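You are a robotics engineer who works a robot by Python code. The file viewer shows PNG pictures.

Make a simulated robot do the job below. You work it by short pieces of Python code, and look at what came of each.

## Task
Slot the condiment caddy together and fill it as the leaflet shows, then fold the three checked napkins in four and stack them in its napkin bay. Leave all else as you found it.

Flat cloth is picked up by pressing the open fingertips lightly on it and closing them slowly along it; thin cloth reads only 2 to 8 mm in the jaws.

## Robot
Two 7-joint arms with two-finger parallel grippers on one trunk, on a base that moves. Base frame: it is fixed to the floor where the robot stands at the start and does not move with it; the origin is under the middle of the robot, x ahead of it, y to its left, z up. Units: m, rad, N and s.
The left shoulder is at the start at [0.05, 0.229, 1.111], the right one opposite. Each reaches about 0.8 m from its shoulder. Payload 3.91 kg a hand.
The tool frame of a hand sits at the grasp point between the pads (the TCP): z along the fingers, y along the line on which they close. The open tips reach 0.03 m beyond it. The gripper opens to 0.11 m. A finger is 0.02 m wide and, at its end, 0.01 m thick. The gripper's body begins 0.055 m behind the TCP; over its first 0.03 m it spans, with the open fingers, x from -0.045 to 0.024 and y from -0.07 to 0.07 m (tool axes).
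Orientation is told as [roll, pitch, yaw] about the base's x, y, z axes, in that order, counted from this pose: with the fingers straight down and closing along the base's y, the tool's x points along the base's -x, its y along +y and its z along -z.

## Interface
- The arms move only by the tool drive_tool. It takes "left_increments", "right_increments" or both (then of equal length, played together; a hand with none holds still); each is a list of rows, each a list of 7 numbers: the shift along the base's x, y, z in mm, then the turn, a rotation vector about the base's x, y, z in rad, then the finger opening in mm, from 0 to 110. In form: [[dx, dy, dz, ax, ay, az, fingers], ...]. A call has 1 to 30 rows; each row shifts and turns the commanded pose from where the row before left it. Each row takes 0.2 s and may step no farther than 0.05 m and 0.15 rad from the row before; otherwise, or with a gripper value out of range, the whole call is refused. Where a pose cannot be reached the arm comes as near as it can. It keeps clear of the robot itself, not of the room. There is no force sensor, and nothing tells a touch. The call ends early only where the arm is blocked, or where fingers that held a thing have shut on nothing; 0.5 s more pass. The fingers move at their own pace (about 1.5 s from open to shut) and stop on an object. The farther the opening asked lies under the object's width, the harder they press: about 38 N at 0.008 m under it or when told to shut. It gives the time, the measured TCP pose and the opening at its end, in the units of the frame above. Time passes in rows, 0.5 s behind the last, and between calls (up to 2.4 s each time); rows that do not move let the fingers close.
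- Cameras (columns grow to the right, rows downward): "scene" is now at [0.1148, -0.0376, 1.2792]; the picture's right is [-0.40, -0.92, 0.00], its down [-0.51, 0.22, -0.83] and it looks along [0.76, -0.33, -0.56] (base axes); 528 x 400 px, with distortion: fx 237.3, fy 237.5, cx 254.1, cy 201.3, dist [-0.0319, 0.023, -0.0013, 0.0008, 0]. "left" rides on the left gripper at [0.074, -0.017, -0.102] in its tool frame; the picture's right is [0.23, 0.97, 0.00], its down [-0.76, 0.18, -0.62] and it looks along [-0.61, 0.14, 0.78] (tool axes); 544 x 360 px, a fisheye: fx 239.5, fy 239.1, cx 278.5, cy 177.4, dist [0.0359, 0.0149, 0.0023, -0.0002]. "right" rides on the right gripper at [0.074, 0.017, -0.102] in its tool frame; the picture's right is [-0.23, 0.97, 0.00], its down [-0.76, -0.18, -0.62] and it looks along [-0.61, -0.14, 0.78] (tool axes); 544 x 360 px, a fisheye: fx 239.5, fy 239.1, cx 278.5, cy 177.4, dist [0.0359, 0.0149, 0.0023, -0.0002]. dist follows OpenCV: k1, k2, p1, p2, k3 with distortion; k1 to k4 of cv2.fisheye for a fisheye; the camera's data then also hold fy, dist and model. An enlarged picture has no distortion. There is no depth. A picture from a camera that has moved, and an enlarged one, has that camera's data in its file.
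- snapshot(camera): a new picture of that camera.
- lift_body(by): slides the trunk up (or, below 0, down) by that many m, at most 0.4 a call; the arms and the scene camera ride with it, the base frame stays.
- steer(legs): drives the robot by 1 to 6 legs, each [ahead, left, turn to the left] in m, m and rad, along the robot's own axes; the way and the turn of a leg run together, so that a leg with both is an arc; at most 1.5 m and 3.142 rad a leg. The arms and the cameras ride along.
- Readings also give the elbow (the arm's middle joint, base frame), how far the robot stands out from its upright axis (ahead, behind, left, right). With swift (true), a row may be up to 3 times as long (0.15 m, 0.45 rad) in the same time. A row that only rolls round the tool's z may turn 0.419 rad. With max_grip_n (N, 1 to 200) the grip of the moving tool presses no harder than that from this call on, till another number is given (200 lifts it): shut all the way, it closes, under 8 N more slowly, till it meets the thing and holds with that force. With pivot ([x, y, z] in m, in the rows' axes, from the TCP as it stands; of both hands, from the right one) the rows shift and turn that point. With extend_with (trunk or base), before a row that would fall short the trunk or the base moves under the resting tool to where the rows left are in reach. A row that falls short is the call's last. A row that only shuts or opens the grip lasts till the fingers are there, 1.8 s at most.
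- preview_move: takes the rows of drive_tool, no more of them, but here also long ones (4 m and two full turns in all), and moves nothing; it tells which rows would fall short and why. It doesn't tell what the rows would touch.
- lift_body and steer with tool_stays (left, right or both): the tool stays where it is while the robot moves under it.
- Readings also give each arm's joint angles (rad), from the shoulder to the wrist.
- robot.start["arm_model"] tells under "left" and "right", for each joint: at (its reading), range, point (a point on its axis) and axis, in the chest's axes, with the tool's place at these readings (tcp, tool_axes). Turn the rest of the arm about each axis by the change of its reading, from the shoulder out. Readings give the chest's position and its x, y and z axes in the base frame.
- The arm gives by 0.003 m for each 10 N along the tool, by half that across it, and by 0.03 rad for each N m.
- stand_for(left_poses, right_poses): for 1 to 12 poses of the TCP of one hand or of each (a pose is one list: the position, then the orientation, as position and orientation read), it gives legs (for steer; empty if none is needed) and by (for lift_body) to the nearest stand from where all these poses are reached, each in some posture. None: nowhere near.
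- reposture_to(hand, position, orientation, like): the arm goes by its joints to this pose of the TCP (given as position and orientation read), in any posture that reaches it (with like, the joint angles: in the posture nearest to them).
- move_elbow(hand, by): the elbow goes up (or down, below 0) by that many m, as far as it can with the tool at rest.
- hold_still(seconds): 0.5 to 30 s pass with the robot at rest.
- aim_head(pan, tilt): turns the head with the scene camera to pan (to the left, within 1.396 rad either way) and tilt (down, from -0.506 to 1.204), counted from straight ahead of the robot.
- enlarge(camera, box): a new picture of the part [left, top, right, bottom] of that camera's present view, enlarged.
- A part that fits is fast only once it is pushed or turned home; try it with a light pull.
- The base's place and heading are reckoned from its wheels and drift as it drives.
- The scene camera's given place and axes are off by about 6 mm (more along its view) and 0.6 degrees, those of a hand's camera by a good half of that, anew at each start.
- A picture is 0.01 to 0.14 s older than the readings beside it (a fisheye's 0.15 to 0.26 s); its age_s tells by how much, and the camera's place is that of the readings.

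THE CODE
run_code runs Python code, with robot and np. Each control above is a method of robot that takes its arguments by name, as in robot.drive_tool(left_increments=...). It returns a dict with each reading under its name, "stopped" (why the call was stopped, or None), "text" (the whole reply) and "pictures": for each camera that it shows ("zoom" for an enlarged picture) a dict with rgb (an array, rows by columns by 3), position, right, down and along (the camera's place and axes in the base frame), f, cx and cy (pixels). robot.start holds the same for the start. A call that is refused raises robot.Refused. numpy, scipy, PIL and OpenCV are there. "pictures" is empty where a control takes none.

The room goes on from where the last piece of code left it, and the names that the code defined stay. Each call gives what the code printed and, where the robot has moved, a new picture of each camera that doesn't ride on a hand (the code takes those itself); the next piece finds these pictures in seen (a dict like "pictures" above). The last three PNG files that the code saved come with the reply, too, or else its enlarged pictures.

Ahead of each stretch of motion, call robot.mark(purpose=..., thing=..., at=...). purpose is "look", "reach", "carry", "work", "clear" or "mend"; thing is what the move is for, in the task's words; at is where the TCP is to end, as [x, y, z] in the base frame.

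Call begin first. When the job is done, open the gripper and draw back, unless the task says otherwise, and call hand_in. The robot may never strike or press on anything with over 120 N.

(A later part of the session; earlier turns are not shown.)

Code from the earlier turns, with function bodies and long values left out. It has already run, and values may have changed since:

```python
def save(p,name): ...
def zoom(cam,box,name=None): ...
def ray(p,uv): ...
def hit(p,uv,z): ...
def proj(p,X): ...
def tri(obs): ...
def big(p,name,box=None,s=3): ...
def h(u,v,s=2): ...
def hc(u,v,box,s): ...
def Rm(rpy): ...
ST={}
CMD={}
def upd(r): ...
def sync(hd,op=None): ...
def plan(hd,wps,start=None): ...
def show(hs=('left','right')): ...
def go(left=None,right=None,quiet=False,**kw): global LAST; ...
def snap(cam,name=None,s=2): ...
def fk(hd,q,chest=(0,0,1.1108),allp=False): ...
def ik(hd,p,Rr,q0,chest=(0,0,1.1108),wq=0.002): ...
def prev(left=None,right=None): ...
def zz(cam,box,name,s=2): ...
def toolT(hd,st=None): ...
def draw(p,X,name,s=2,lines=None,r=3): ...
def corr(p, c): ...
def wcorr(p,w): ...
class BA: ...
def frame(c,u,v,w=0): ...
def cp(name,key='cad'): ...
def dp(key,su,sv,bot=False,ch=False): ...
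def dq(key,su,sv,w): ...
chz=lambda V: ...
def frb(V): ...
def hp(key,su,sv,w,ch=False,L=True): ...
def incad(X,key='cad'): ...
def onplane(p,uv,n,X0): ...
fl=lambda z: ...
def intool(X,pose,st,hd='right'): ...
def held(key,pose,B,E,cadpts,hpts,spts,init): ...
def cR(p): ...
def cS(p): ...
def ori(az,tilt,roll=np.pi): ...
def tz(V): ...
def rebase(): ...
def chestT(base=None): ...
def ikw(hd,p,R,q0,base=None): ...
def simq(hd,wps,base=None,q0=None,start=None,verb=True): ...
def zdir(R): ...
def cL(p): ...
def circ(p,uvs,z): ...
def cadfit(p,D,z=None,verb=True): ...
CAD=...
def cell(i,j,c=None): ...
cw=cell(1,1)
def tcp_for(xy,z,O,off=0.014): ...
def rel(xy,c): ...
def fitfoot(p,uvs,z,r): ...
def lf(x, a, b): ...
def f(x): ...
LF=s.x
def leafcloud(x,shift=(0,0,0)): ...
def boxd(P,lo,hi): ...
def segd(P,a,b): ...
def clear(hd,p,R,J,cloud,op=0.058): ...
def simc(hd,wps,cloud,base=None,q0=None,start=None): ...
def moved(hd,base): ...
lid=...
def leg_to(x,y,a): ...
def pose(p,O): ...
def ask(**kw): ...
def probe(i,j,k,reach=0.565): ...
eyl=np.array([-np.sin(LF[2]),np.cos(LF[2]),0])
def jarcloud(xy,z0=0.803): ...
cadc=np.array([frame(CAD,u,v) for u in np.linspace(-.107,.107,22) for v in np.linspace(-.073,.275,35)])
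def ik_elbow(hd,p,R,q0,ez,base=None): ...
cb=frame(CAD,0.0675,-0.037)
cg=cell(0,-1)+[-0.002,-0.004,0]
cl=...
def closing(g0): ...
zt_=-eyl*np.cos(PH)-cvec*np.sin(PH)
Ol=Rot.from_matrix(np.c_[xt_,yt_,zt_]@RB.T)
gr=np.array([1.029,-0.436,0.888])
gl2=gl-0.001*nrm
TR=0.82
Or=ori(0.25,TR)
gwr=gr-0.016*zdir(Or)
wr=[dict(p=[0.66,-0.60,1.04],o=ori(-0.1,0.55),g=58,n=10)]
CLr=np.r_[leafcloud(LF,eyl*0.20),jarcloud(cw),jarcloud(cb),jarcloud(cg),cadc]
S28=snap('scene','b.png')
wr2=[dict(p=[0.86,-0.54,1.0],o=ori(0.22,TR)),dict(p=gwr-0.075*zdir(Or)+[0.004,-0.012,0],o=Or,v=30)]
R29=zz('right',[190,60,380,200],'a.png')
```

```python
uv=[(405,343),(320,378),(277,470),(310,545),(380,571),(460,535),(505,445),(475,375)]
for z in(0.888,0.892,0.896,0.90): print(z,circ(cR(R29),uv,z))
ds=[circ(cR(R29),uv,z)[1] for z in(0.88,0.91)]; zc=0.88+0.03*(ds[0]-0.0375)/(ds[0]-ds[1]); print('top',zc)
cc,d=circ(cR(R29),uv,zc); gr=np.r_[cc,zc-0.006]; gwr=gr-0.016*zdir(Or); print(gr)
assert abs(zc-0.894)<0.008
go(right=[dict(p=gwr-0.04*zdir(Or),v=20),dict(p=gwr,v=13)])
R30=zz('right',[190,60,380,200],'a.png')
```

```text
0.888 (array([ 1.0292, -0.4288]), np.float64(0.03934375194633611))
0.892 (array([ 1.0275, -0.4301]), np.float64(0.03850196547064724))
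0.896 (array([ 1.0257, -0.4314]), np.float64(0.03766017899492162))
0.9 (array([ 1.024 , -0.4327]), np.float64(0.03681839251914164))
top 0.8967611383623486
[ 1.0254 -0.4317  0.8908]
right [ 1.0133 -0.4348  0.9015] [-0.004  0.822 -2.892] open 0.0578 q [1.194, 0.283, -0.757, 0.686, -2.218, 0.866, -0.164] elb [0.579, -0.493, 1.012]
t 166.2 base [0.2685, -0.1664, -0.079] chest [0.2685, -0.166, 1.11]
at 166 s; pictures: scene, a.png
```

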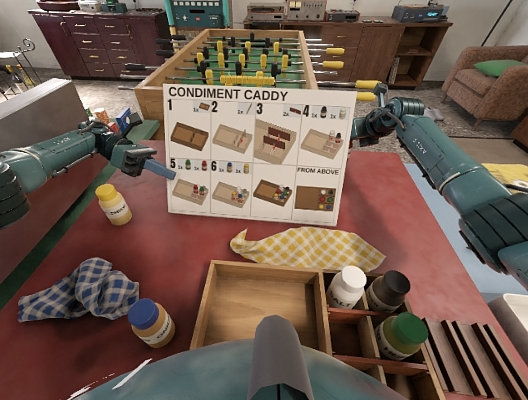

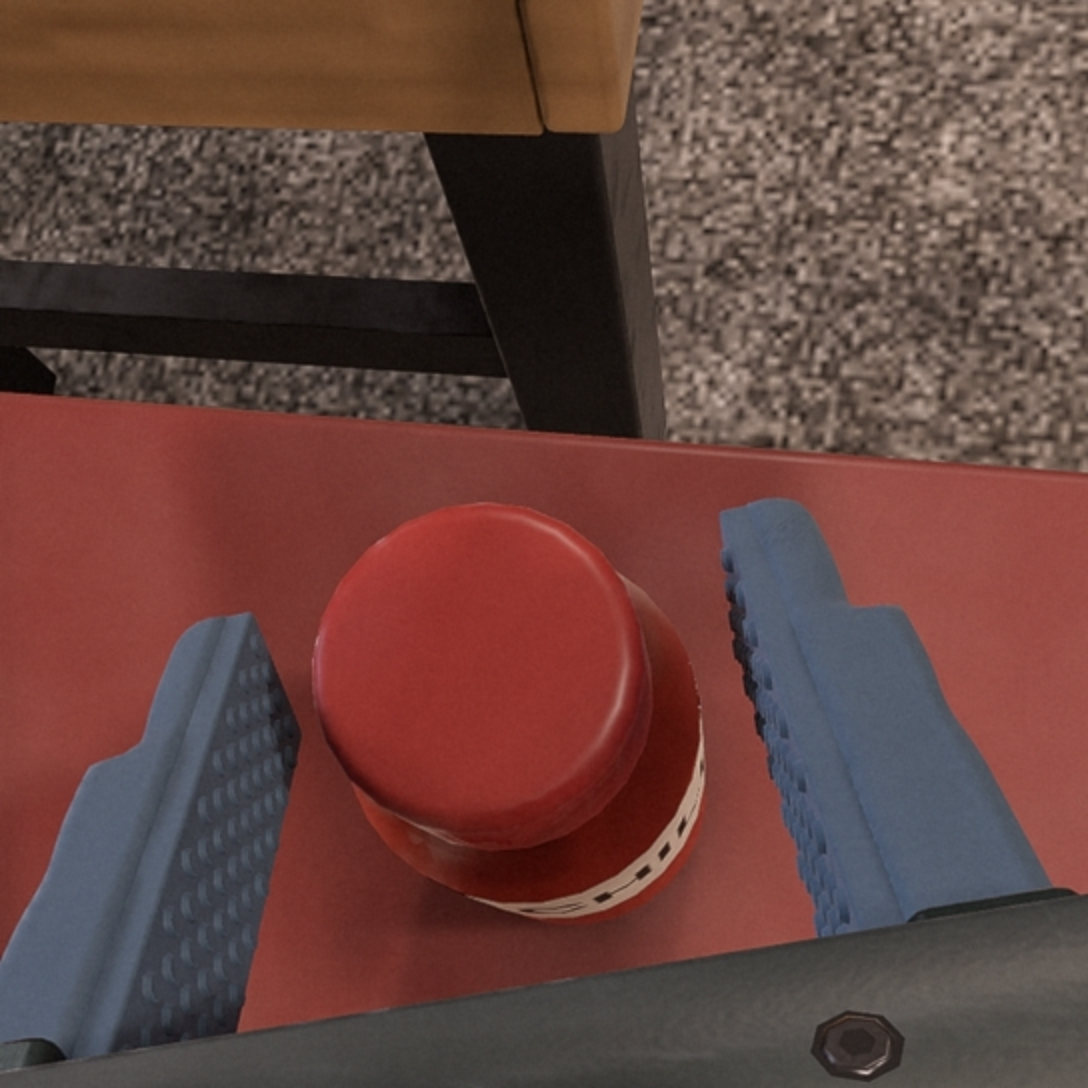

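```python
import inspect
show()
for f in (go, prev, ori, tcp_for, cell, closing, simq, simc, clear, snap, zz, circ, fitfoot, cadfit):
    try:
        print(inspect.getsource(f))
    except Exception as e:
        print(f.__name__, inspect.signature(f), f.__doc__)
pR=snap('right','R31'); pS=snap('scene','S31')
```

```text
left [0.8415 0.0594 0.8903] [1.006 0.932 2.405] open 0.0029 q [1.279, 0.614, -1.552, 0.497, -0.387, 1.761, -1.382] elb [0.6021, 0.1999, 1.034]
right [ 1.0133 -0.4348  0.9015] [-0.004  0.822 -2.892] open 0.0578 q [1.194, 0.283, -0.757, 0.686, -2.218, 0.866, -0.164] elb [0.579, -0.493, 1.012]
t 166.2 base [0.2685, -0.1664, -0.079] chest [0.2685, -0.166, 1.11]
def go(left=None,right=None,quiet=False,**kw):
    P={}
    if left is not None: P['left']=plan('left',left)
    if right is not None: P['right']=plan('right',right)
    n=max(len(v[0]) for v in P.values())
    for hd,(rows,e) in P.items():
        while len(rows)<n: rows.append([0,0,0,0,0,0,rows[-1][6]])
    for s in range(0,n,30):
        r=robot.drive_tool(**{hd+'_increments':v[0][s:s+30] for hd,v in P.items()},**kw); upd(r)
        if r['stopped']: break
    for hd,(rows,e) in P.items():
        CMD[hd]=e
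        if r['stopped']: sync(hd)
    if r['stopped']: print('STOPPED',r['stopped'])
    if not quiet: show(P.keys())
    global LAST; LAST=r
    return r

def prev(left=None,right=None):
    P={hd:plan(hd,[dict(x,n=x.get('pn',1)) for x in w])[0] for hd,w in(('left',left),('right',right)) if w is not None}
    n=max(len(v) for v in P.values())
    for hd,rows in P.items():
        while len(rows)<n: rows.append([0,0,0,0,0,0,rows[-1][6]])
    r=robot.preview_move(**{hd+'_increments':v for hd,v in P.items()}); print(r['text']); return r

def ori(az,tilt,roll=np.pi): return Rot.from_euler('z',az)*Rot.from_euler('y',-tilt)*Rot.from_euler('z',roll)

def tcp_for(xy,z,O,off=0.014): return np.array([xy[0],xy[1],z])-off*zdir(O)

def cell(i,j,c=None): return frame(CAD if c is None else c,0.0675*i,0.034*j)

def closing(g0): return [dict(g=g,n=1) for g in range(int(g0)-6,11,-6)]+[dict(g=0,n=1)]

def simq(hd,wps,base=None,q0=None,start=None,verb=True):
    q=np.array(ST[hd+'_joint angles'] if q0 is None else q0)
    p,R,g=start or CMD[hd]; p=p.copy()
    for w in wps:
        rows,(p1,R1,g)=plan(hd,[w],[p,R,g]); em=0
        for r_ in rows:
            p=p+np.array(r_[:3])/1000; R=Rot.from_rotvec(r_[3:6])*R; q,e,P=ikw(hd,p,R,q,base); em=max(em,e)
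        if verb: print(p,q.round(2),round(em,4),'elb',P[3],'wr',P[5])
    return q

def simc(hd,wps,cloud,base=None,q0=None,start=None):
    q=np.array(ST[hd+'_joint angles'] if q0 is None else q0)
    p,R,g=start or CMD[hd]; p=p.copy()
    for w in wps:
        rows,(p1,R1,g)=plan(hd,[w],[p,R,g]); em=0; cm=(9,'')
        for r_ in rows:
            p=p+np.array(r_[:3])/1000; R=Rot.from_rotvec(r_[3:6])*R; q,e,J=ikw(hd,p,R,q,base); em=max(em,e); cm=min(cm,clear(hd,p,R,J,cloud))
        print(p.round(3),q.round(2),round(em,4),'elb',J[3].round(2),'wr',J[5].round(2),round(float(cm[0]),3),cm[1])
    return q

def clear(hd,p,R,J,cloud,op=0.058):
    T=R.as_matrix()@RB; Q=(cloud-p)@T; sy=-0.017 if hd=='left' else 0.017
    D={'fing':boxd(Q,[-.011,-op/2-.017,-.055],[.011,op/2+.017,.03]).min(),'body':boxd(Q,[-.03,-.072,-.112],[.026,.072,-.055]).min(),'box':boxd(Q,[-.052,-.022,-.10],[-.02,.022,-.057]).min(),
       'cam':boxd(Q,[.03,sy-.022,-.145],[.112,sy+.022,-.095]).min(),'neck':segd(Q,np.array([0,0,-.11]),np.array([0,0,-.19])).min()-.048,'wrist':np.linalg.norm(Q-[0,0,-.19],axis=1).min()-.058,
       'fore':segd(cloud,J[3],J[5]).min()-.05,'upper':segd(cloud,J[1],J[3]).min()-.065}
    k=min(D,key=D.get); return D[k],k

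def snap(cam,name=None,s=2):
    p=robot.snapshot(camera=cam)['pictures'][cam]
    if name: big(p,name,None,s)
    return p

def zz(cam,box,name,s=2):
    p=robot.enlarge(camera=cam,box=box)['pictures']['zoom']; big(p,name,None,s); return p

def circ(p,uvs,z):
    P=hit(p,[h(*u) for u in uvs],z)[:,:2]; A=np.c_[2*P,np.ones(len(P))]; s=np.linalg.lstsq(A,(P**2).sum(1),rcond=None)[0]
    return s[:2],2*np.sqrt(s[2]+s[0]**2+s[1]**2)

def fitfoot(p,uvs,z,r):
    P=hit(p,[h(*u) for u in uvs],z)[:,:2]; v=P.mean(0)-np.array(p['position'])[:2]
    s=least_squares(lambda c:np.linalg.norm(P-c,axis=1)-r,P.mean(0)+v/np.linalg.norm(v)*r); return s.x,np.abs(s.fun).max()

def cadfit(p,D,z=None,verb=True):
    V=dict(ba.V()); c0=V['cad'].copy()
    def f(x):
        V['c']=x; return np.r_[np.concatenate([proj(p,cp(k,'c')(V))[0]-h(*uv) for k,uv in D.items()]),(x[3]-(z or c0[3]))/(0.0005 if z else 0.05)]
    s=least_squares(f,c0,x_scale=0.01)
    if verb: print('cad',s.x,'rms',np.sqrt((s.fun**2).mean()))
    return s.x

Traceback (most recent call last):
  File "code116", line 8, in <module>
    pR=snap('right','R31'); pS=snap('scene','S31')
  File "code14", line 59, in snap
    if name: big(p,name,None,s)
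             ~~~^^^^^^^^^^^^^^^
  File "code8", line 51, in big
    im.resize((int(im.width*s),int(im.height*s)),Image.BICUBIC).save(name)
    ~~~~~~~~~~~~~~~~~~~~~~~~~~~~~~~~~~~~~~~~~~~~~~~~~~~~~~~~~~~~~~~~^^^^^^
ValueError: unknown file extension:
at 166 s; pictures: none, as the robot has not moved
```

```python
pR=snap('right','R31.png'); pS=snap('scene','S31.png')
print(gr,gwr,gl2,Ol.as_rotvec(),zt_,eyl,CMD)
```

```text
[ 1.0254 -0.4317  0.8908] [ 1.0141 -0.4346  0.9017] [ 0.8264 -0.1512  0.8903] [-0.5205  1.3179  1.5853] [-0.2478 -0.9138 -0.3217] [0.0685 0.9977 0.    ] {'left': [array([0.8408, 0.0583, 0.8903]), Rotation.from_matrix(array([[-0.4358, -0.8652,  0.2478],
                            [ 0.4017,  0.0594,  0.9138],
                            [-0.8054,  0.4978,  0.3217]])), 0], 'right': [array([ 1.0141, -0.4346,  0.9017]), Rotation.from_matrix(array([[-0.661 ,  0.2474, -0.7084],
                            [-0.1688, -0.9689, -0.1809],
                            [-0.7311, -0.    ,  0.6822]])), 58]}
at 166 s; pictures: R31.png, S31.png
```

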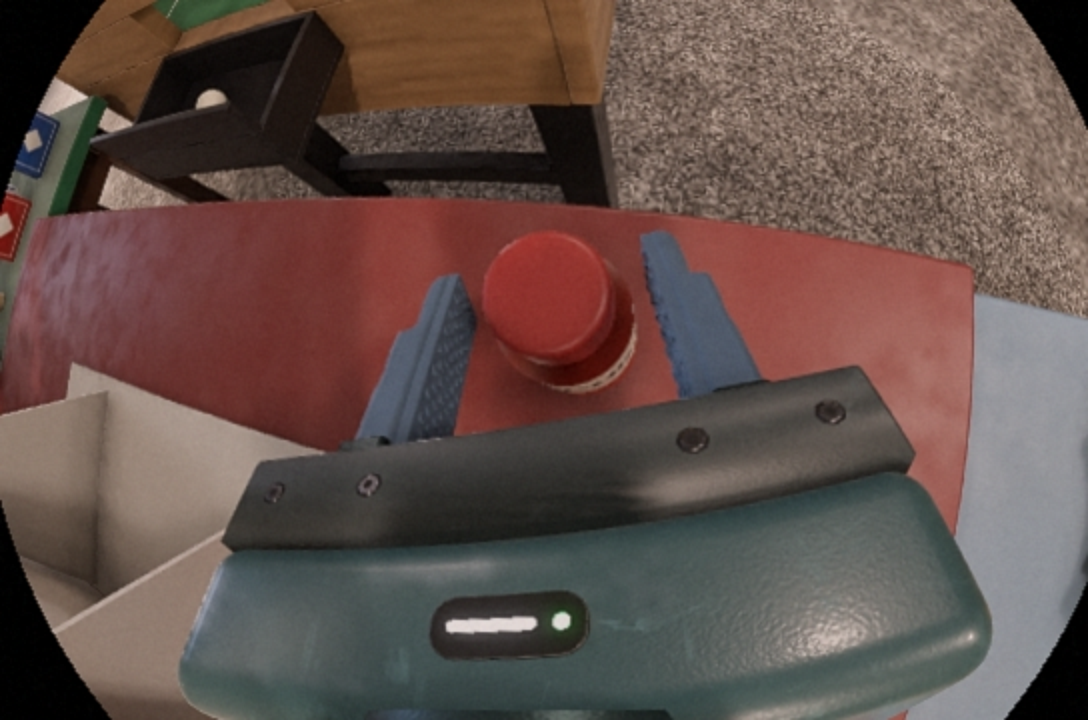

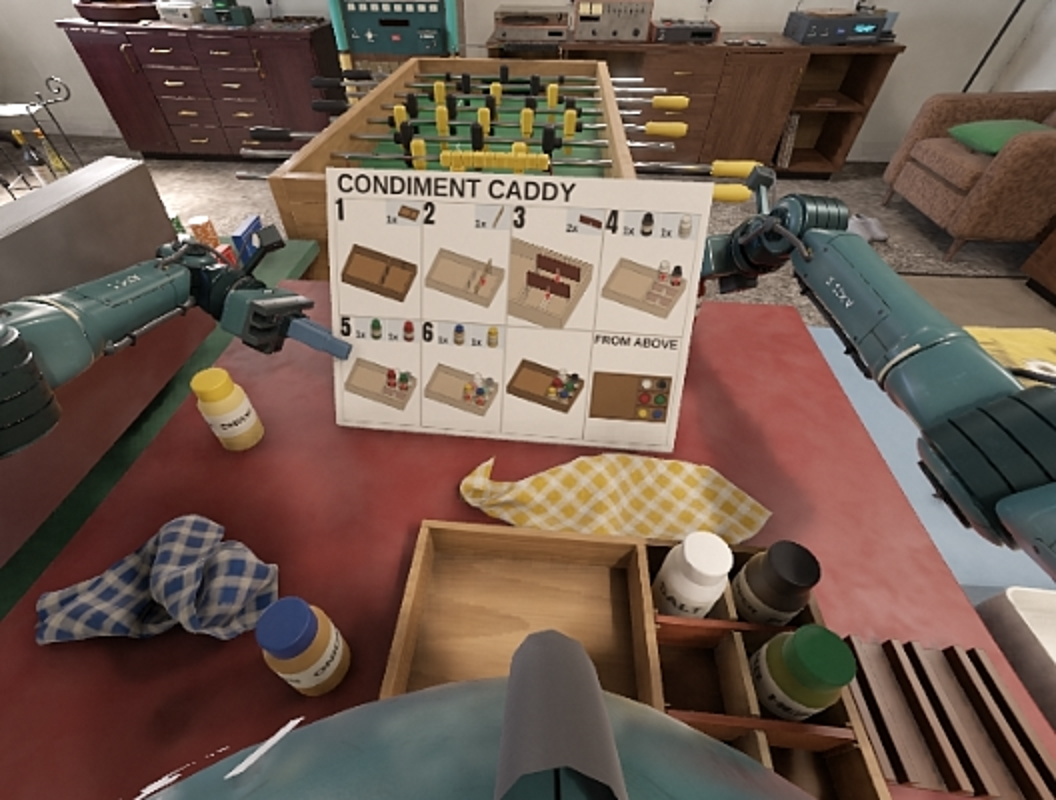

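```python
pz=zz('right',[220,100,340,200],'R32.png')
p=cR(pR)
pts=[(545,231),(500,249),(483,292),(500,333),(545,350),(592,332),(610,290),(592,248)]
for z in (0.89,0.895,0.90):
    c,d=circ(p,pts,z); print(z,c,d)
print(toolT('right'))
print(CAD, cell(0,1), cell(-1,1), cell(-1,-1))
print(LF)
```

```text
0.89 [ 1.0296 -0.4279] 0.03853765608583328
0.895 [ 1.0283 -0.429 ] 0.03712967141812317
0.9 [ 1.027  -0.4301] 0.03572168675049362
(array([ 1.0133, -0.4348,  0.9015]), array([[ 0.6597,  0.2498,  0.7088],
       [ 0.1682, -0.9683,  0.1848],
       [ 0.7325, -0.0027, -0.6808]]))
[ 0.4981 -0.3498 -0.0703  0.8518] [ 0.5005 -0.3159  0.8518] [ 0.4331 -0.3111  0.8518] [ 0.4284 -0.379   0.8518]
[ 0.7732 -0.1531 -0.0685  0.4223  0.3013  0.5211]
at 166 s; pictures: R32.png
```

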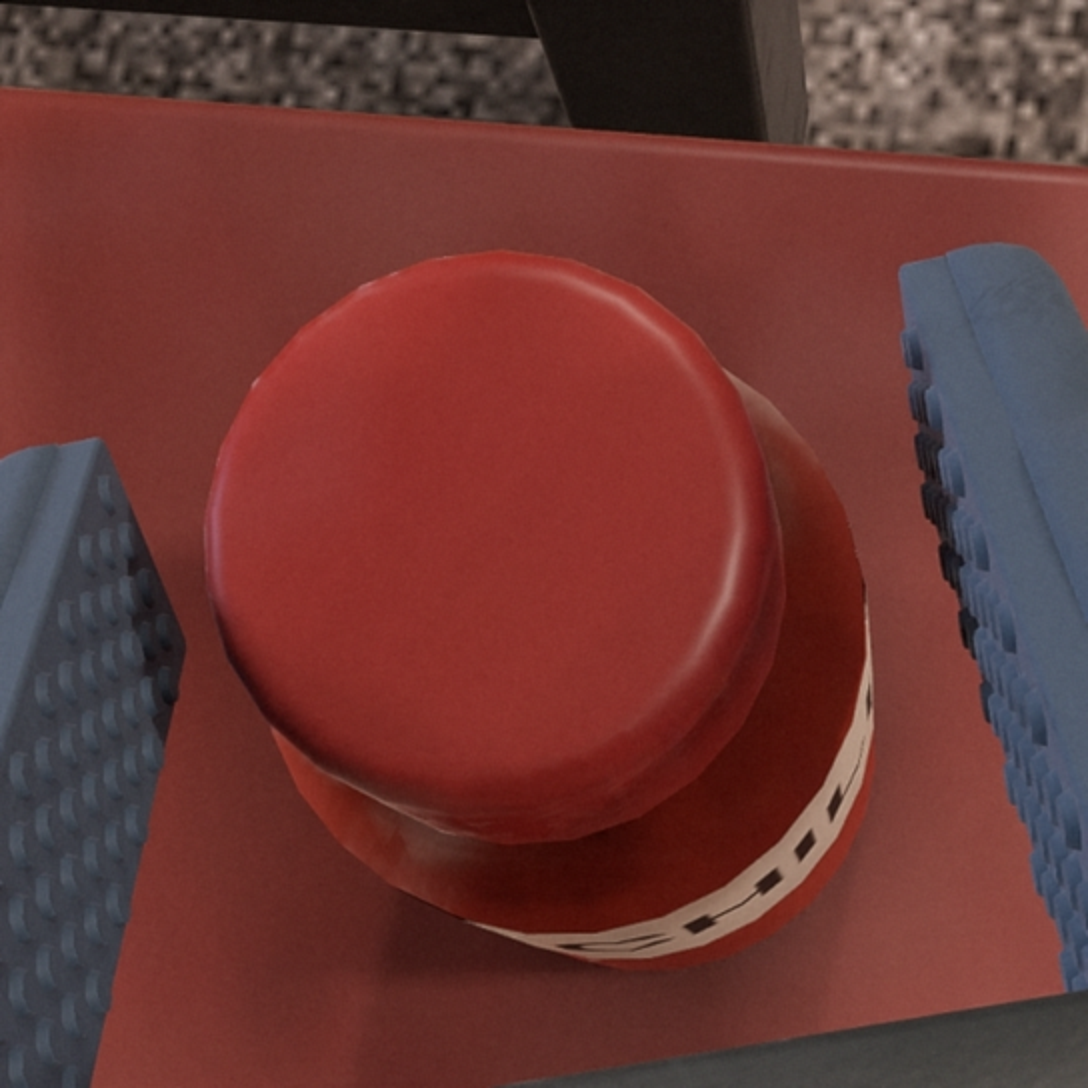

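```python
LCs=leafcloud(LF,0.21*eyl)
O1=ori(0.25,0.82)
wp=[dict(d=[-0.01,-0.003,0.04]),dict(p=[0.90,-0.49,0.97]),dict(p=[0.74,-0.53,0.99],o=ori(0.1,0.82)),dict(p=[0.62,-0.50,1.0],o=ori(0.3,0.82))]
q=simc('right',wp,LCs)
print('--- place from here')
cl=np.r_[cadc,cw,cb,cg] if cadc.shape[1]==3 else None
for az in (1.2,1.6):
    O=ori(az,0.82); t=tcp_for(cell(0,1)[:2],0.899,O,0.02)
    simc('right',wp[:3]+[dict(p=t+[0.03,-0.06,0.12],o=O),dict(p=t+[0,0,0.07]),dict(p=t)],cl)
    print()
print('--- place from back')
for B in ([0.15,-0.085,-0.08],[0.12,-0.04,-0.08],[0.12,0.0,-0.08]):
  for az in (0.0,0.4):
    O=ori(az,0.82); t=tcp_for(cell(0,1)[:2],0.899,O,0.02)
    qq,e,J=ikw('right',t,O,q,B); print(B,az,qq.round(2),round(e,4),J[3].round(2),J[5].round(2),clear('right',t,O,J,cl,0.047))
print([j['range'] for j in robot.start['arm_model']['right']['joints']] if 'joints' in robot.start['arm_model']['right'] else robot.start['arm_model']['right'])
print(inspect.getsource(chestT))
```

```text
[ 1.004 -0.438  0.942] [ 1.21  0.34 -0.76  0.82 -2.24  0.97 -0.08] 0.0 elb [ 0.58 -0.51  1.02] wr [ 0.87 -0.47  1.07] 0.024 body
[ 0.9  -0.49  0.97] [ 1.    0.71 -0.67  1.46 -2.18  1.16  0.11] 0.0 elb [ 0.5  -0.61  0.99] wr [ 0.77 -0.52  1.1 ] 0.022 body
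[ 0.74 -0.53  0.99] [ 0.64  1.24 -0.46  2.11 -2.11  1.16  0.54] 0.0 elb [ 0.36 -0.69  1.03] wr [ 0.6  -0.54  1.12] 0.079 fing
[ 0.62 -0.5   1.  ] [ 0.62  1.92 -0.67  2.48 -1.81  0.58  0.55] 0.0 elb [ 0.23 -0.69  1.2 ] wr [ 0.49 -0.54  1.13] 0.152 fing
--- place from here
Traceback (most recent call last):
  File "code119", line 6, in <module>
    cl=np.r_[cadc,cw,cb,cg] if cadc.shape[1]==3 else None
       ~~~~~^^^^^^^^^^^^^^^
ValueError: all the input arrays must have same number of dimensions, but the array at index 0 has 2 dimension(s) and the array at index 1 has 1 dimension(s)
at 166 s; pictures: none, as the robot has not moved
```

```python
print(cw,cb,cg,cadc.shape,cadc.mean(0))
cl=np.r_[cadc,jarcloud(cell(1,1)),jarcloud(cell(1,-1)),jarcloud(cell(0,-1))]
for az in (1.2,1.6):
    O=ori(az,0.82); t=tcp_for(cell(0,1)[:2],0.899,O,0.02)
    simc('right',wp[:3]+[dict(p=t+[0.03,-0.06,0.12],o=O),dict(p=t+[0,0,0.07]),dict(p=t)],cl)
    print()
print('--- place from back')
for B in ([0.15,-0.085,-0.08],[0.12,-0.04,-0.08],[0.12,0.0,-0.08]):
  for az in (0.0,0.4):
    O=ori(az,0.82); t=tcp_for(cell(0,1)[:2],0.899,O,0.02)
    qq,e,J=ikw('right',t,O,q,B); print(B,az,qq.round(2),round(e,4),J[3].round(2),J[5].round(2),clear('right',t,O,J,cl,0.047))
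print(robot.start['arm_model']['right'])
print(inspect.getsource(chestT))
```

```text
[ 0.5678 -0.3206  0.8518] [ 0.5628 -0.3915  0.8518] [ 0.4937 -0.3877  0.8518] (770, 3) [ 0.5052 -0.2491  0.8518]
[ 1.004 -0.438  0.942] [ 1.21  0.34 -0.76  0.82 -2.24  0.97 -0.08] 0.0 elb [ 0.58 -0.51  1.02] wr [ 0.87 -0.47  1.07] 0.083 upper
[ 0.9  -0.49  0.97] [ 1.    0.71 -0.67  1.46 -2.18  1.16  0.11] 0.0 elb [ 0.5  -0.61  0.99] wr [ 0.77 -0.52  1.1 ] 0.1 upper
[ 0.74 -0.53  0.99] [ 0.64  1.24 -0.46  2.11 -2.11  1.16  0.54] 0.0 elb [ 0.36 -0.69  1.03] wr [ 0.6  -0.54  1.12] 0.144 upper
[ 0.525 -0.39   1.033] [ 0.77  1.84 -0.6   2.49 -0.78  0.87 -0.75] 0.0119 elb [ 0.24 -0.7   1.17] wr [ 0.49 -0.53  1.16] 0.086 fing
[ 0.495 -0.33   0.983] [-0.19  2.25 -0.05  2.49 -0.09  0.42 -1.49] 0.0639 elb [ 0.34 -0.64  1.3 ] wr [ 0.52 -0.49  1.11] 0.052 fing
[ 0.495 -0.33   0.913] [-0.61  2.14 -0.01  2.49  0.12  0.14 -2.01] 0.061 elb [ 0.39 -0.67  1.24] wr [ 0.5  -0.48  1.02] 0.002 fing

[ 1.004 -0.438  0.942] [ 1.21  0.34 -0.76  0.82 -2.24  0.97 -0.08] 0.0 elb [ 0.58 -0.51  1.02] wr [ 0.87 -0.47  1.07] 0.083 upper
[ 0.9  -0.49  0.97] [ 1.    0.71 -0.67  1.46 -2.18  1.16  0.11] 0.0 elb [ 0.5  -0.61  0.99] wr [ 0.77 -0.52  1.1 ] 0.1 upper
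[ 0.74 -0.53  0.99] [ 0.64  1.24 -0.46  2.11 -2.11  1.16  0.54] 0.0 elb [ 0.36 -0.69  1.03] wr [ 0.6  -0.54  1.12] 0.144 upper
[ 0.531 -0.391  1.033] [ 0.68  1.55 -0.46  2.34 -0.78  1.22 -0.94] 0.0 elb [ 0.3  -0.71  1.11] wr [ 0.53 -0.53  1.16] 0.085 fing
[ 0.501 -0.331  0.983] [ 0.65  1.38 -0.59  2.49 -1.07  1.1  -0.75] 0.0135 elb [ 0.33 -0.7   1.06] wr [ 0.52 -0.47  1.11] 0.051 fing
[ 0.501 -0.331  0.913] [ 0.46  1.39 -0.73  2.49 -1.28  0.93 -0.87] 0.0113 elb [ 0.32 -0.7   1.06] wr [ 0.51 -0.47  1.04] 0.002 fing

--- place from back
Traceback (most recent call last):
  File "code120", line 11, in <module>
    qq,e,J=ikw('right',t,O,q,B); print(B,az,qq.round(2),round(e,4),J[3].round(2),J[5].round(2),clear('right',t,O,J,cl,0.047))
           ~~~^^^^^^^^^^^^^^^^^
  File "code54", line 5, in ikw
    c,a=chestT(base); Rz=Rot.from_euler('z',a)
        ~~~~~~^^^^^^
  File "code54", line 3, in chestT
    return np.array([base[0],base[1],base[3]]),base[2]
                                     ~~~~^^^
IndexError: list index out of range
at 166 s; pictures: none, as the robot has not moved
```

```python
qL=np.array(ST['left_joint angles'])
for B in ([0.18,-0.085,-0.08,1.11],[0.15,-0.085,-0.08,1.11],[0.12,-0.04,-0.08,1.11],[0.12,0.0,-0.08,1.11],[0.12,-0.04,-0.08,1.2],[0.15,-0.04,-0.08,1.2]):
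  print(B)
  for az in (0.0,0.4,0.8):
    O=ori(az,0.82); t=tcp_for(cell(0,1)[:2],0.899,O,0.02)
    qq,e,J=ikw('right',t,O,q,B); print('  R',az,qq.round(2),round(e,4),J[3].round(2),J[5].round(2),clear('right',t,O,J,cl,0.047))
  for az,ti in ((-1.0,0.5),(-1.3,0.7)):
    O=ori(az,ti); t=tcp_for(cell(-1,-1)[:2],0.899,O,0.014)
    qq,e,J=ikw('left',t,O,np.array([0.7,1.0,-1.0,1.5,0.5,1.0,0]),B); print('  L',az,qq.round(2),round(e,4),J[3].round(2),J[5].round(2),clear('left',t,O,J,np.r_[cl,jarcloud(cell(0,1))],0.047))
print(robot.start['arm_model']['right'])
print(robot.start['left_joint angles'],robot.start['right_joint angles'],robot.start['left_position'],robot.start['left_orientation'])
```

```text
[0.18, -0.085, -0.08, 1.11]
  R 0.0 [ 0.41  0.93 -0.73  2.49 -2.77  1.52  1.02] 0.0792 [ 0.28 -0.56  0.94] [ 0.43 -0.31  1.02] (np.float64(0.008395777576932308), 'fing')
  R 0.4 [ 0.31  1.5  -0.68  2.49 -2.35  0.69  0.71] 0.0547 [ 0.21 -0.63  1.08] [ 0.41 -0.41  1.03] (np.float64(0.003680172892355542), 'fing')
  R 0.8 [ 0.43  1.68 -0.8   2.49 -1.81  0.45  0.01] 0.0086 [ 0.19 -0.63  1.13] [ 0.4  -0.43  1.04] (np.float64(0.008816387832890009), 'fing')
  L -1.0 [ 1.38 -0.38 -1.57  1.63 -2.19  1.4   1.1 ] 0.01 [ 0.51 -0.02  1.06] [ 0.38 -0.29  1.08] (np.float64(0.008264820465097376), 'fing')
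  L -1.3 [ 1.3  -0.26 -1.59  1.75 -2.33  1.18  0.86] 0.0001 [0.52 0.02 1.03] [ 0.39 -0.25  1.06] (np.float64(0.00467654405702205), 'fing')
[0.15, -0.085, -0.08, 1.11]
  R 0.0 [ 0.51  0.97 -0.79  2.49 -2.74  1.51  1.06] 0.0521 [ 0.27 -0.57  0.95] [ 0.4  -0.32  1.03] (np.float64(0.008395777576932308), 'fing')
  R 0.4 [ 0.41  1.39 -0.71  2.49 -2.37  0.85  0.72] 0.031 [ 0.2  -0.62  1.05] [ 0.39 -0.39  1.04] (np.float64(0.003680172892355542), 'fing')
  R 0.8 [ 0.5   1.56 -0.8   2.44 -1.83  0.57  0.03] 0.0 [ 0.18 -0.63  1.1 ] [ 0.39 -0.43  1.04] (np.float64(0.008816387832890009), 'fing')
  L -1.0 [ 1.48 -0.38 -1.61  1.55 -2.09  1.3   1.07] 0.0003 [ 0.49 -0.02  1.08] [ 0.38 -0.3   1.08] (np.float64(0.008264820465097376), 'fing')
  L -1.3 [ 1.32 -0.22 -1.58  1.7  -2.28  1.12  0.79] 0.0001 [0.5  0.03 1.04] [ 0.39 -0.25  1.06] (np.float64(0.00467654405702205), 'fing')
[0.12, -0.04, -0.08, 1.11]
  R 0.0 [ 0.49  1.25 -0.75  2.49 -2.62  1.24  1.1 ] 0.0203 [ 0.19 -0.57  1.02] [ 0.37 -0.32  1.04] (np.float64(0.008395777576932308), 'fing')
  R 0.4 [ 0.49  1.55 -0.79  2.46 -2.33  0.69  0.72] 0.0 [ 0.15 -0.58  1.1 ] [ 0.36 -0.38  1.04] (np.float64(0.003680172892355542), 'fing')
  R 0.8 [ 0.51  1.58 -0.78  2.27 -1.51  0.57 -0.31] 0.0001 [ 0.15 -0.58  1.11] [ 0.39 -0.43  1.04] (np.float64(0.008816387832890009), 'fing')
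  L -1.0 [ 1.42 -0.38 -1.57  1.41 -2.11  1.24  0.92] 0.0292 [0.45 0.03 1.07] [ 0.38 -0.26  1.07] (np.float64(0.008264820465097376), 'fing')
  L -1.3 [ 1.46 -0.34 -1.66  1.44 -2.11  0.94  0.72] 0.0001 [0.46 0.04 1.08] [ 0.39 -0.25  1.06] (np.float64(0.00467654405702205), 'fing')
[0.12, 0.0, -0.08, 1.11]
  R 0.0 [ 0.45  1.49 -0.75  2.49 -2.59  1.01  1.16] 0.0089 [ 0.16 -0.54  1.08] [ 0.36 -0.32  1.04] (np.float64(0.008395777576932308), 'fing')
  R 0.4 [ 0.5   1.7  -0.84  2.39 -2.19  0.5   0.59] 0.0 [ 0.13 -0.54  1.14] [ 0.36 -0.38  1.04] (np.float64(0.003680172892355542), 'fing')
  R 0.8 [ 0.59  1.66 -0.88  2.18 -1.22  0.54 -0.62] 0.0001 [ 0.13 -0.54  1.13] [ 0.39 -0.43  1.04] (np.float64(0.008816387832890009), 'fing')
  L -1.0 [ 1.4  -0.38 -1.57  1.38 -2.12  1.17  0.89] 0.0629 [0.45 0.07 1.06] [ 0.39 -0.23  1.07] (np.float64(0.008264820465097376), 'fing')
  L -1.3 [ 1.34 -0.38 -1.57  1.35 -2.18  0.97  0.61] 0.0228 [0.45 0.07 1.04] [ 0.4  -0.23  1.05] (np.float64(0.00467654405702205), 'fing')
[0.12, -0.04, -0.08, 1.2]
  R 0.0 [-0.27  0.59 -0.08  2.41 -2.84  1.22  0.41] 0.014 [ 0.09 -0.44  0.95] [ 0.35 -0.33  1.05] (np.float64(0.008395777576932308), 'fing')
  R 0.4 [ 0.24  1.4  -0.82  2.32 -2.7   0.6   0.82] 0.0001 [ 0.16 -0.58  1.14] [ 0.36 -0.38  1.04] (np.float64(0.003680172892355542), 'fing')
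  R 0.8 [ 0.41  1.44 -0.92  2.14 -1.69  0.42 -0.36] 0.0001 [ 0.16 -0.58  1.15] [ 0.39 -0.43  1.04] (np.float64(0.008816387832890009), 'fing')
  L -1.0 [ 1.07 -0.38 -1.57  1.32 -2.43  1.23  0.81] 0.0264 [0.42 0.03 1.06] [ 0.38 -0.27  1.07] (np.float64(0.008264820465097376), 'fing')
  L -1.3 [ 1.17 -0.33 -1.7   1.34 -2.34  0.9   0.64] 0.0001 [0.44 0.04 1.08] [ 0.39 -0.25  1.06] (np.float64(0.00467654405702205), 'fing')
[0.15, -0.04, -0.08, 1.2]
  R 0.0 [-0.41  0.18  0.14  2.49 -2.84  1.27 -0.03] 0.0134 [ 0.08 -0.32  0.91] [ 0.35 -0.33  1.04] (np.float64(0.008395777576932308), 'fing')
  R 0.4 [-0.1   1.47 -0.57  2.4  -2.84  0.57  0.94] 0.0002 [ 0.17 -0.58  1.16] [ 0.36 -0.38  1.04] (np.float64(0.003680172892355542), 'fing')
  R 0.8 [ 0.35  1.54 -0.95  2.23 -1.74  0.32 -0.32] 0.0001 [ 0.18 -0.58  1.18] [ 0.39 -0.43  1.04] (np.float64(0.008816387832890009), 'fing')
  L -1.0 [ 1.01 -0.38 -1.57  1.4  -2.5   1.29  0.85] 0.0308 [0.44 0.03 1.05] [ 0.38 -0.26  1.07] (np.float64(0.008264820465097376), 'fing')
  L -1.3 [ 1.12 -0.35 -1.7   1.4  -2.43  0.96  0.71] 0.0001 [0.46 0.04 1.07] [ 0.39 -0.25  1.06] (np.float64(0.00467654405702205), 'fing')
{'at': [-0.17942, 2.07589, 0.47141, 2.28708, -1.03655, 1.42925, -2.29284], 'range': [[-1.15192, 2.96706], [-0.40143, 2.56563], [-2.56563, 2.56563], [0.03491, 2.51327], [-2.86234, 2.86234], [-2.00713, 2.00713], [-3.00197, 3.00197]], 'point': [[0.05, -0.1646, 0.0], [0.05, -0.229, 0.0], [0.058, -0.3104, 0.0443], [0.0957, -0.4959, 0.1523], [0.1726, -0.4351, 0.1493], [0.3069, -0.2841, 0.1212], [0.3073, -0.2843, 0.0662]], 'axis': [[0.0, -1.0, 0.0], [-0.984, 0.0, 0.1784], [0.0863, -0.8751, 0.4762], [-0.3078, 0.4311, 0.8482], [0.658, 0.7403, -0.1375], [-0.7482, 0.6635, -0.0083], [0.0086, -0.0028, -1.0]], 'slides': [False, False, False, False, False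, False, False], 'tcp': [0.3085, -0.2846, -0.0688], 'tool_axes': [[-1.0, 0.0033, -0.0086], [0.0033, 1.0, -0.0028], [0.0086, -0.0028, -1.0]]}
[1.333, 1.45, -1.21, 1.998, -1.539, 1.693, -2.588] [-0.18, 2.075, 0.471, 2.286, -1.037, 1.429, -2.293] [0.3708, 0.3963, 0.9523] [-0.005, 0.0, 0.007]
at 166 s; pictures: none, as the robot has not moved
```

```python
robot.mark(purpose='reach',thing='red-capped chili jar',at=[float(x) for x in CMD['right'][0]])
r=go(right=[dict(d=[-0.0004,0.0015,0],g=44,n=1),dict(g=0,n=1)],max_grip_n=25)
pz=zz('right',[200,80,360,220],'R33.png')
```

```text
right [ 1.0127 -0.4327  0.9021] [-0.002  0.826 -2.892] open 0.039 q [1.189, 0.286, -0.761, 0.702, -2.225, 0.866, -0.15] elb [0.579, -0.4938, 1.011]
t 167.4 base [0.2684, -0.1664, -0.079] chest [0.2683, -0.166, 1.11]
at 167 s; pictures: scene, R33.png
```

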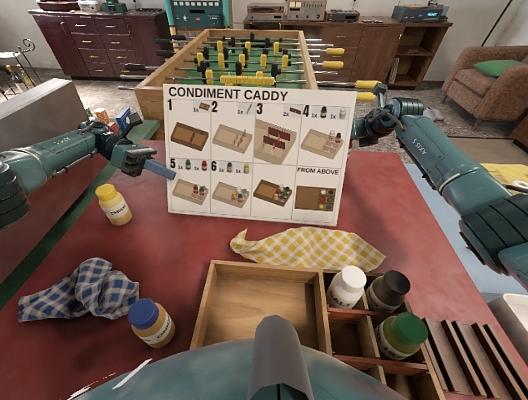

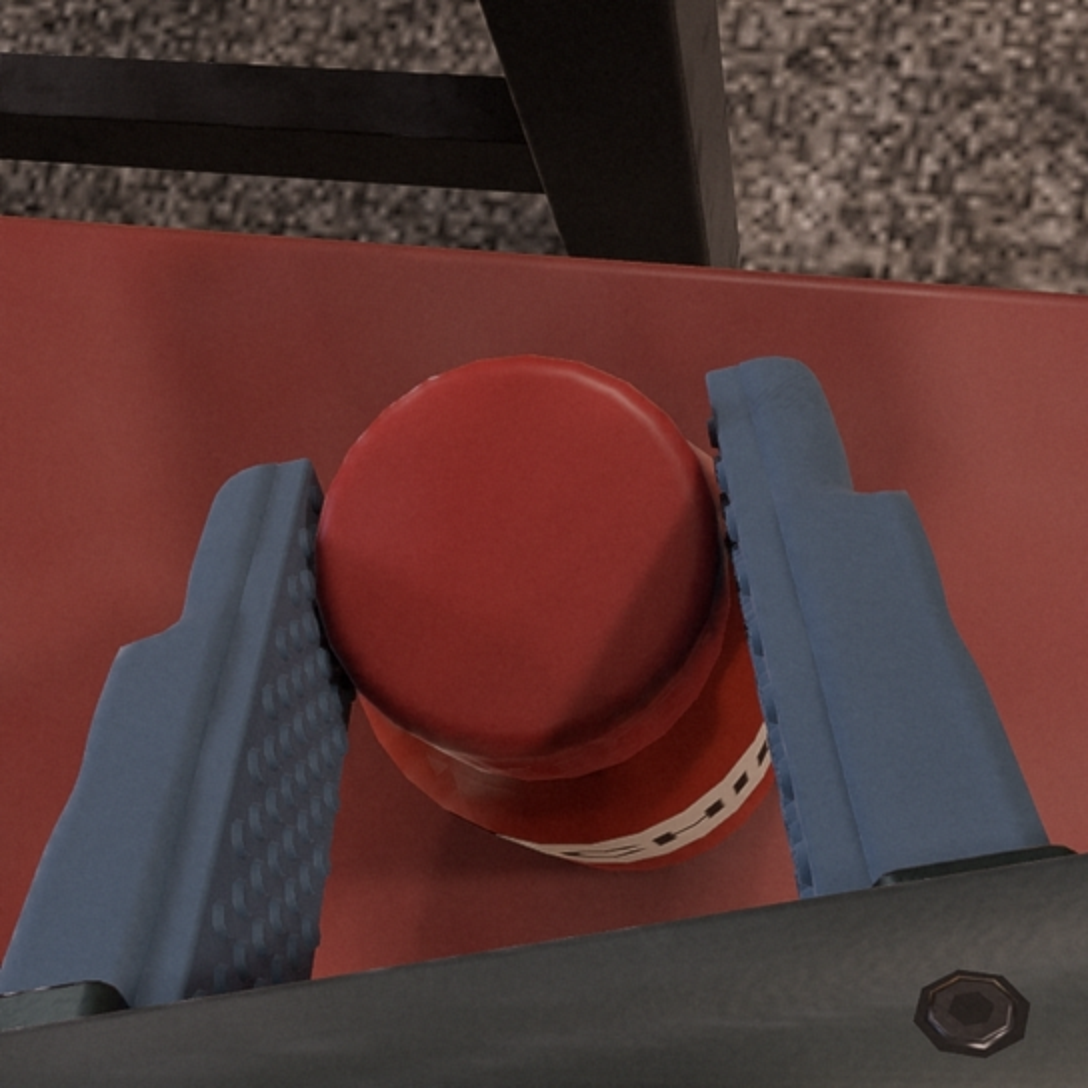

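```python
pt=[(520,355),(380,415),(317,550),(375,700),(520,760),(665,700),(724,550),(660,410)]
c,d=circ(cR(pz),pt,0.895); T0,R0=toolT('right'); print(c,d); offR=R0.T@(np.r_[c,0.895]-T0); print('cap top in tool',offR); zpickR=T0[2]
wp=[dict(d=[-0.01,-0.008,0.035],v=25),dict(p=[0.90,-0.49,0.96]),dict(p=[0.76,-0.51,0.96],o=ori(0.35,0.82)),dict(p=[0.655,-0.47,0.96],o=ori(0.7,0.82))]
simc('right',wp,np.r_[LCs,cl]); r=prev(right=wp)
```

```text
[ 1.0253 -0.4294] 0.03815885259151574
cap top in tool [ 0.0036 -0.0001  0.0144]
[ 1.004 -0.441  0.937] [ 1.21  0.34 -0.76  0.82 -2.23  0.96 -0.09] 0.0 elb [ 0.57 -0.51  1.02] wr [ 0.87 -0.48  1.07] 0.028 body
[ 0.9  -0.49  0.96] [ 0.98  0.71 -0.68  1.45 -2.18  1.13  0.11] 0.0 elb [ 0.49 -0.61  0.99] wr [ 0.77 -0.52  1.09] 0.026 body
[ 0.76 -0.51  0.96] [ 0.63  1.17 -0.51  1.99 -1.96  1.03  0.2 ] 0.0 elb [ 0.37 -0.69  1.02] wr [ 0.63 -0.56  1.09] 0.076 fing
[ 0.655 -0.47   0.96 ] [ 0.44  1.62 -0.53  2.26 -1.47  0.66 -0.18] 0.0 elb [ 0.29 -0.71  1.12] wr [ 0.55 -0.56  1.09] 0.07 fing
every row is in reach
at 167 s; pictures: scene
```

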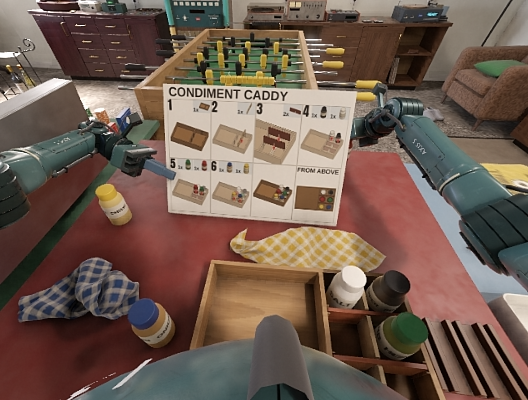

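```python
robot.mark(purpose='carry',thing='red-capped chili jar',at=[0.655,-0.47,0.96])
r=go(right=wp)
assert not r['stopped']
pS=snap('scene','S32.png')
wl=[dict(p=gl2,v=22)]
simc('left',wl,lid)
```

```text
right [ 0.6544 -0.4704  0.9596] [ 0.     0.818 -2.438] open 0.0382 q [0.346, 1.635, -0.456, 2.258, -1.45, 0.639, -0.195] elb [0.2889, -0.708, 1.1271]
t 170.5 base [0.2685, -0.1664, -0.079] chest [0.2687, -0.1662, 1.11]
[ 0.826 -0.151  0.89 ] [ 1.28  0.48 -1.56  0.95 -0.4   1.21 -1.17] 0.0 elb [0.62 0.16 1.03] wr [0.87 0.02 0.95] 0.043 wrist
at 170 s; pictures: scene, S32.png
```

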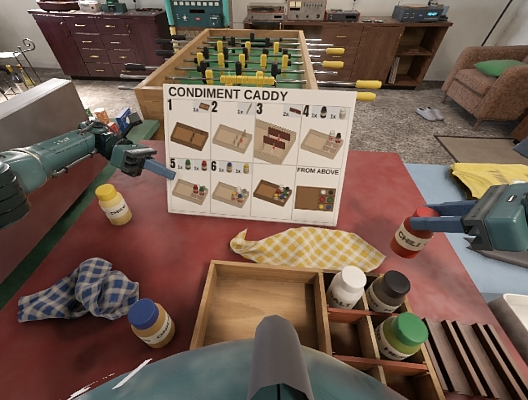

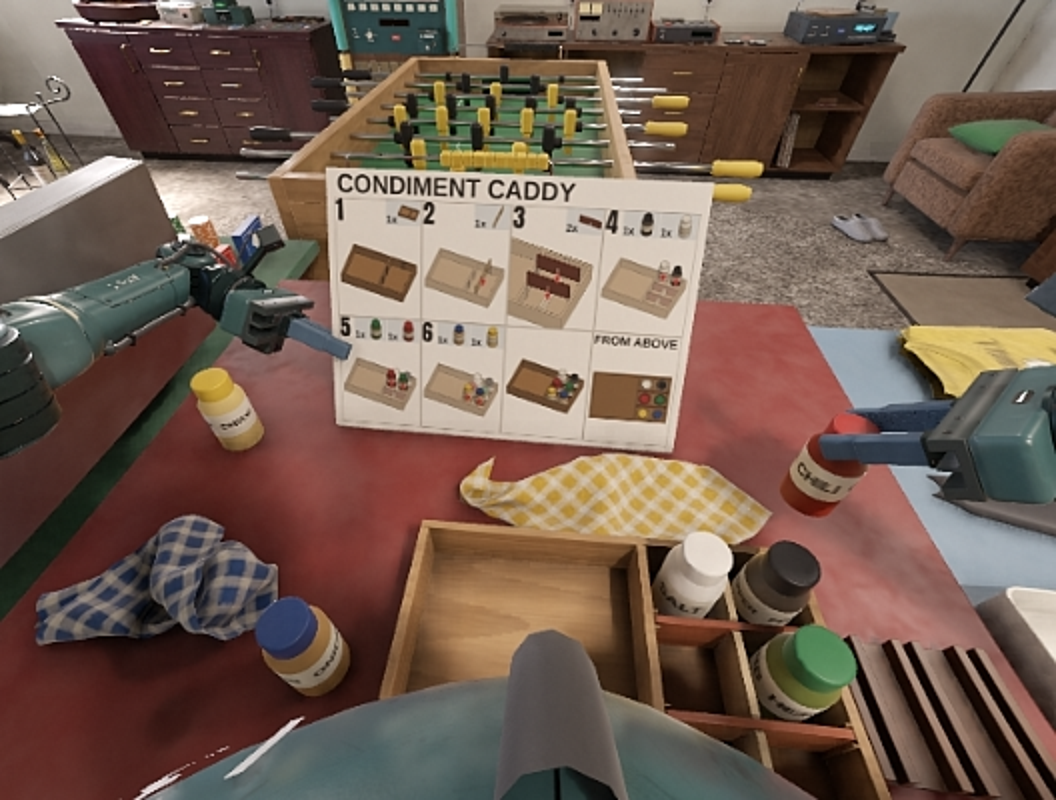

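```python
robot.mark(purpose='carry',thing='leaflet (back to its place)',at=[float(x) for x in gl2])
r=go(left=[dict(p=gl2,v=22)])
pS=snap('scene'); draw(cS(pS),None,'S33.png',lines=[[lf(LF,0,0),lf(LF,1,0),lf(LF,1,1),lf(LF,0,1),lf(LF,0,0)]])
```

```text
left [ 0.8275 -0.1505  0.8898] [1.009 0.932 2.405] open 0.0029 q [1.281, 0.466, -1.566, 0.925, -0.393, 1.225, -1.173] elb [0.6188, 0.1581, 1.029]
t 173.0 base [0.2685, -0.1664, -0.079] chest [0.2685, -0.1661, 1.1102]
at 173 s; pictures: scene, S33.png
```

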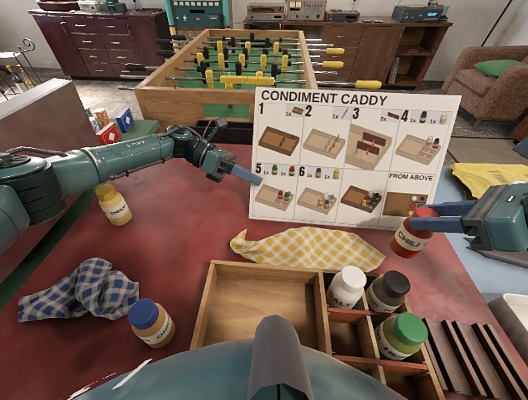

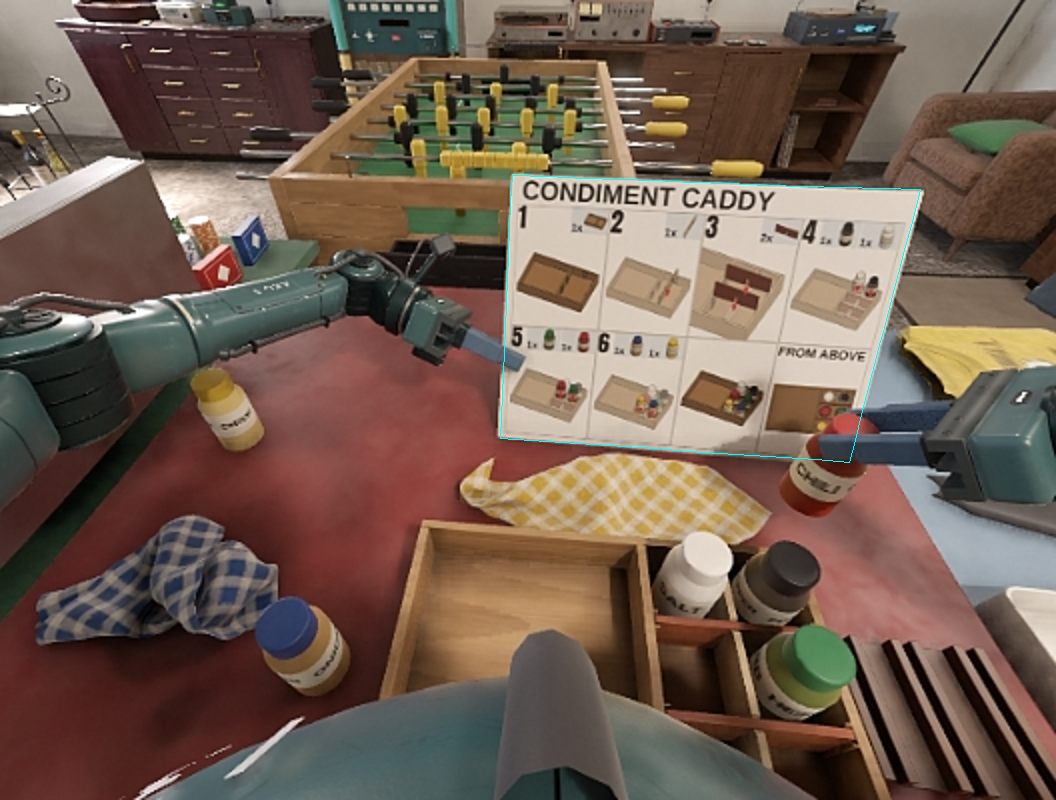

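```python
LC=leafcloud(LF)
ycl=jarcloud([0.767,0.174],0.797); bcl=jarcloud([0.507,-0.005],0.797)
wl=[dict(g=30,n=1),dict(p=gl2-0.06*zt_,g=40),dict(p=[0.86,0.02,0.94],o=ori(-0.35,0.65),g=62)]
qL=simc('left',wl[1:],np.r_[lid,ycl]); simc('left',wl[1:],LC)
print(np.linalg.norm((ori(-0.35,0.65)*Ol.inv()).as_rotvec()))
r=prev(left=wl)
O=ori(-0.35,0.65)
for dz in (0.1,0.13):
  for s in (0,0.5,1):
    B=[0.2685-0.1485*s,-0.1664+0.1264*s,-0.08,1.11+dz]; pp=np.array([0.86-0.1485*s,0.02+0.1264*s,0.94+dz])
    qq,e,J=ikw('left',pp,O,qL,B); print(B,J[3].round(2),J[5].round(2),clear('left',pp,O,J,np.r_[lid,ycl]))
  t=tcp_for([0.767,0.174],0.886,O)
  simc('left',[dict(p=t)],lid,B,qq,[pp,O,62])
  O2=ori(-1.3,0.65); t2=tcp_for(cell(-1,1)[:2],0.899,O2)
  simc('left',[dict(p=t+[-0.02,-0.02,0.07]),dict(p=[0.55,-0.08,1.02],o=ori(-1.0,0.65)),dict(p=t2+[0,0,0.08],o=O2),dict(p=t2)],np.r_[lid,cl],B,qq,[t,O,0])
```

```text
[ 0.841 -0.096  0.91 ] [ 1.32  0.54 -1.56  0.87 -0.38  1.35 -1.19] 0.0 elb [0.61 0.18 1.04] wr [0.89 0.08 0.97] 0.059 fore
[0.86 0.02 0.94] [ 2.16  0.75 -2.45  1.78 -1.76  0.55  0.87] 0.0 elb [0.56 0.24 1.23] wr [0.75 0.06 1.09] 0.037 upper
[ 0.841 -0.096  0.91 ] [ 1.32  0.54 -1.56  0.87 -0.38  1.35 -1.19] 0.0 elb [0.61 0.18 1.04] wr [0.89 0.08 0.97] 0.002 fing
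[0.86 0.02 0.94] [ 2.16  0.75 -2.45  1.78 -1.76  0.55  0.87] 0.0 elb [0.56 0.24 1.23] wr [0.75 0.06 1.09] 0.04 fing
1.3342300896926313
every row is in reach
[0.2685, -0.1664, -0.08, 1.2100000000000002] [0.56 0.24 1.33] [0.75 0.06 1.19] (np.float64(0.18200667348675995), 'box')
[0.19425000000000003, -0.10319999999999999, -0.08, 1.2100000000000002] [0.48 0.31 1.33] [0.68 0.12 1.19] (np.float64(0.12228241150038321), 'fing')
[0.12000000000000002, -0.03999999999999998, -0.08, 1.2100000000000002] [0.41 0.37 1.33] [0.6  0.19 1.19] (np.float64(0.10039452656372322), 'body')
[0.759 0.177 0.897] [ 1.75  0.64 -2.46  1.4  -1.9   0.28  0.9 ] 0.0 elb [0.46 0.34 1.24] wr [0.65 0.22 1.05] 0.05 body
[0.739 0.157 0.967] [ 1.94  0.7  -2.44  1.61 -1.87  0.43  0.91] 0.0 elb [0.44 0.35 1.28] wr [0.63 0.2  1.12] 0.062 body
[ 0.55 -0.08  1.02] [ 2.03  0.41 -2.2   2.07 -2.04  0.53  1.05] 0.0 elb [0.46 0.27 1.33] wr [0.49 0.02 1.17] 0.096 body
[ 0.431 -0.303  0.99 ] [ 1.86 -0.26 -2.    1.68 -1.96  0.59  1.05] 0.0 elb [0.46 0.06 1.28] wr [ 0.4  -0.19  1.14] 0.086 fing
[ 0.431 -0.303  0.91 ] [ 1.65 -0.3  -2.12  1.58 -2.21  0.57  1.15] 0.0 elb [0.47 0.05 1.22] wr [ 0.4  -0.19  1.06] 0.028 fing
[0.2685, -0.1664, -0.08, 1.2400000000000002] [0.56 0.24 1.36] [0.75 0.06 1.22] (np.float64(0.20321265521697415), 'fing')
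[0.19425000000000003, -0.10319999999999999, -0.08, 1.2400000000000002] [0.48 0.31 1.36] [0.68 0.12 1.22] (np.float64(0.15033500689185775), 'fing')
[0.12000000000000002, -0.03999999999999998, -0.08, 1.2400000000000002] [0.41 0.37 1.36] [0.6  0.19 1.22] (np.float64(0.11452860764385954), 'body')
[0.759 0.177 0.897] [ 1.67  0.62 -2.44  1.35 -2.    0.25  0.97] 0.0 elb [0.46 0.33 1.25] wr [0.65 0.22 1.05] 0.05 body
[0.739 0.157 0.967] [ 1.85  0.7  -2.41  1.57 -1.98  0.41  0.98] 0.0 elb [0.44 0.35 1.29] wr [0.63 0.2  1.12] 0.062 body
[ 0.55 -0.08  1.02] [ 1.92  0.42 -2.19  2.05 -2.17  0.56  1.09] 0.0 elb [0.47 0.27 1.33] wr [0.49 0.02 1.17] 0.096 body
[ 0.431 -0.303  0.99 ] [ 1.75 -0.26 -2.02  1.65 -2.07  0.62  1.07] 0.0 elb [0.47 0.06 1.28] wr [ 0.4  -0.19  1.14] 0.086 fing
[ 0.431 -0.303  0.91 ] [ 1.54 -0.3  -2.13  1.53 -2.29  0.58  1.13] 0.0 elb [0.47 0.05 1.22] wr [ 0.4  -0.19  1.06] 0.028 fing
at 173 s; pictures: scene
```

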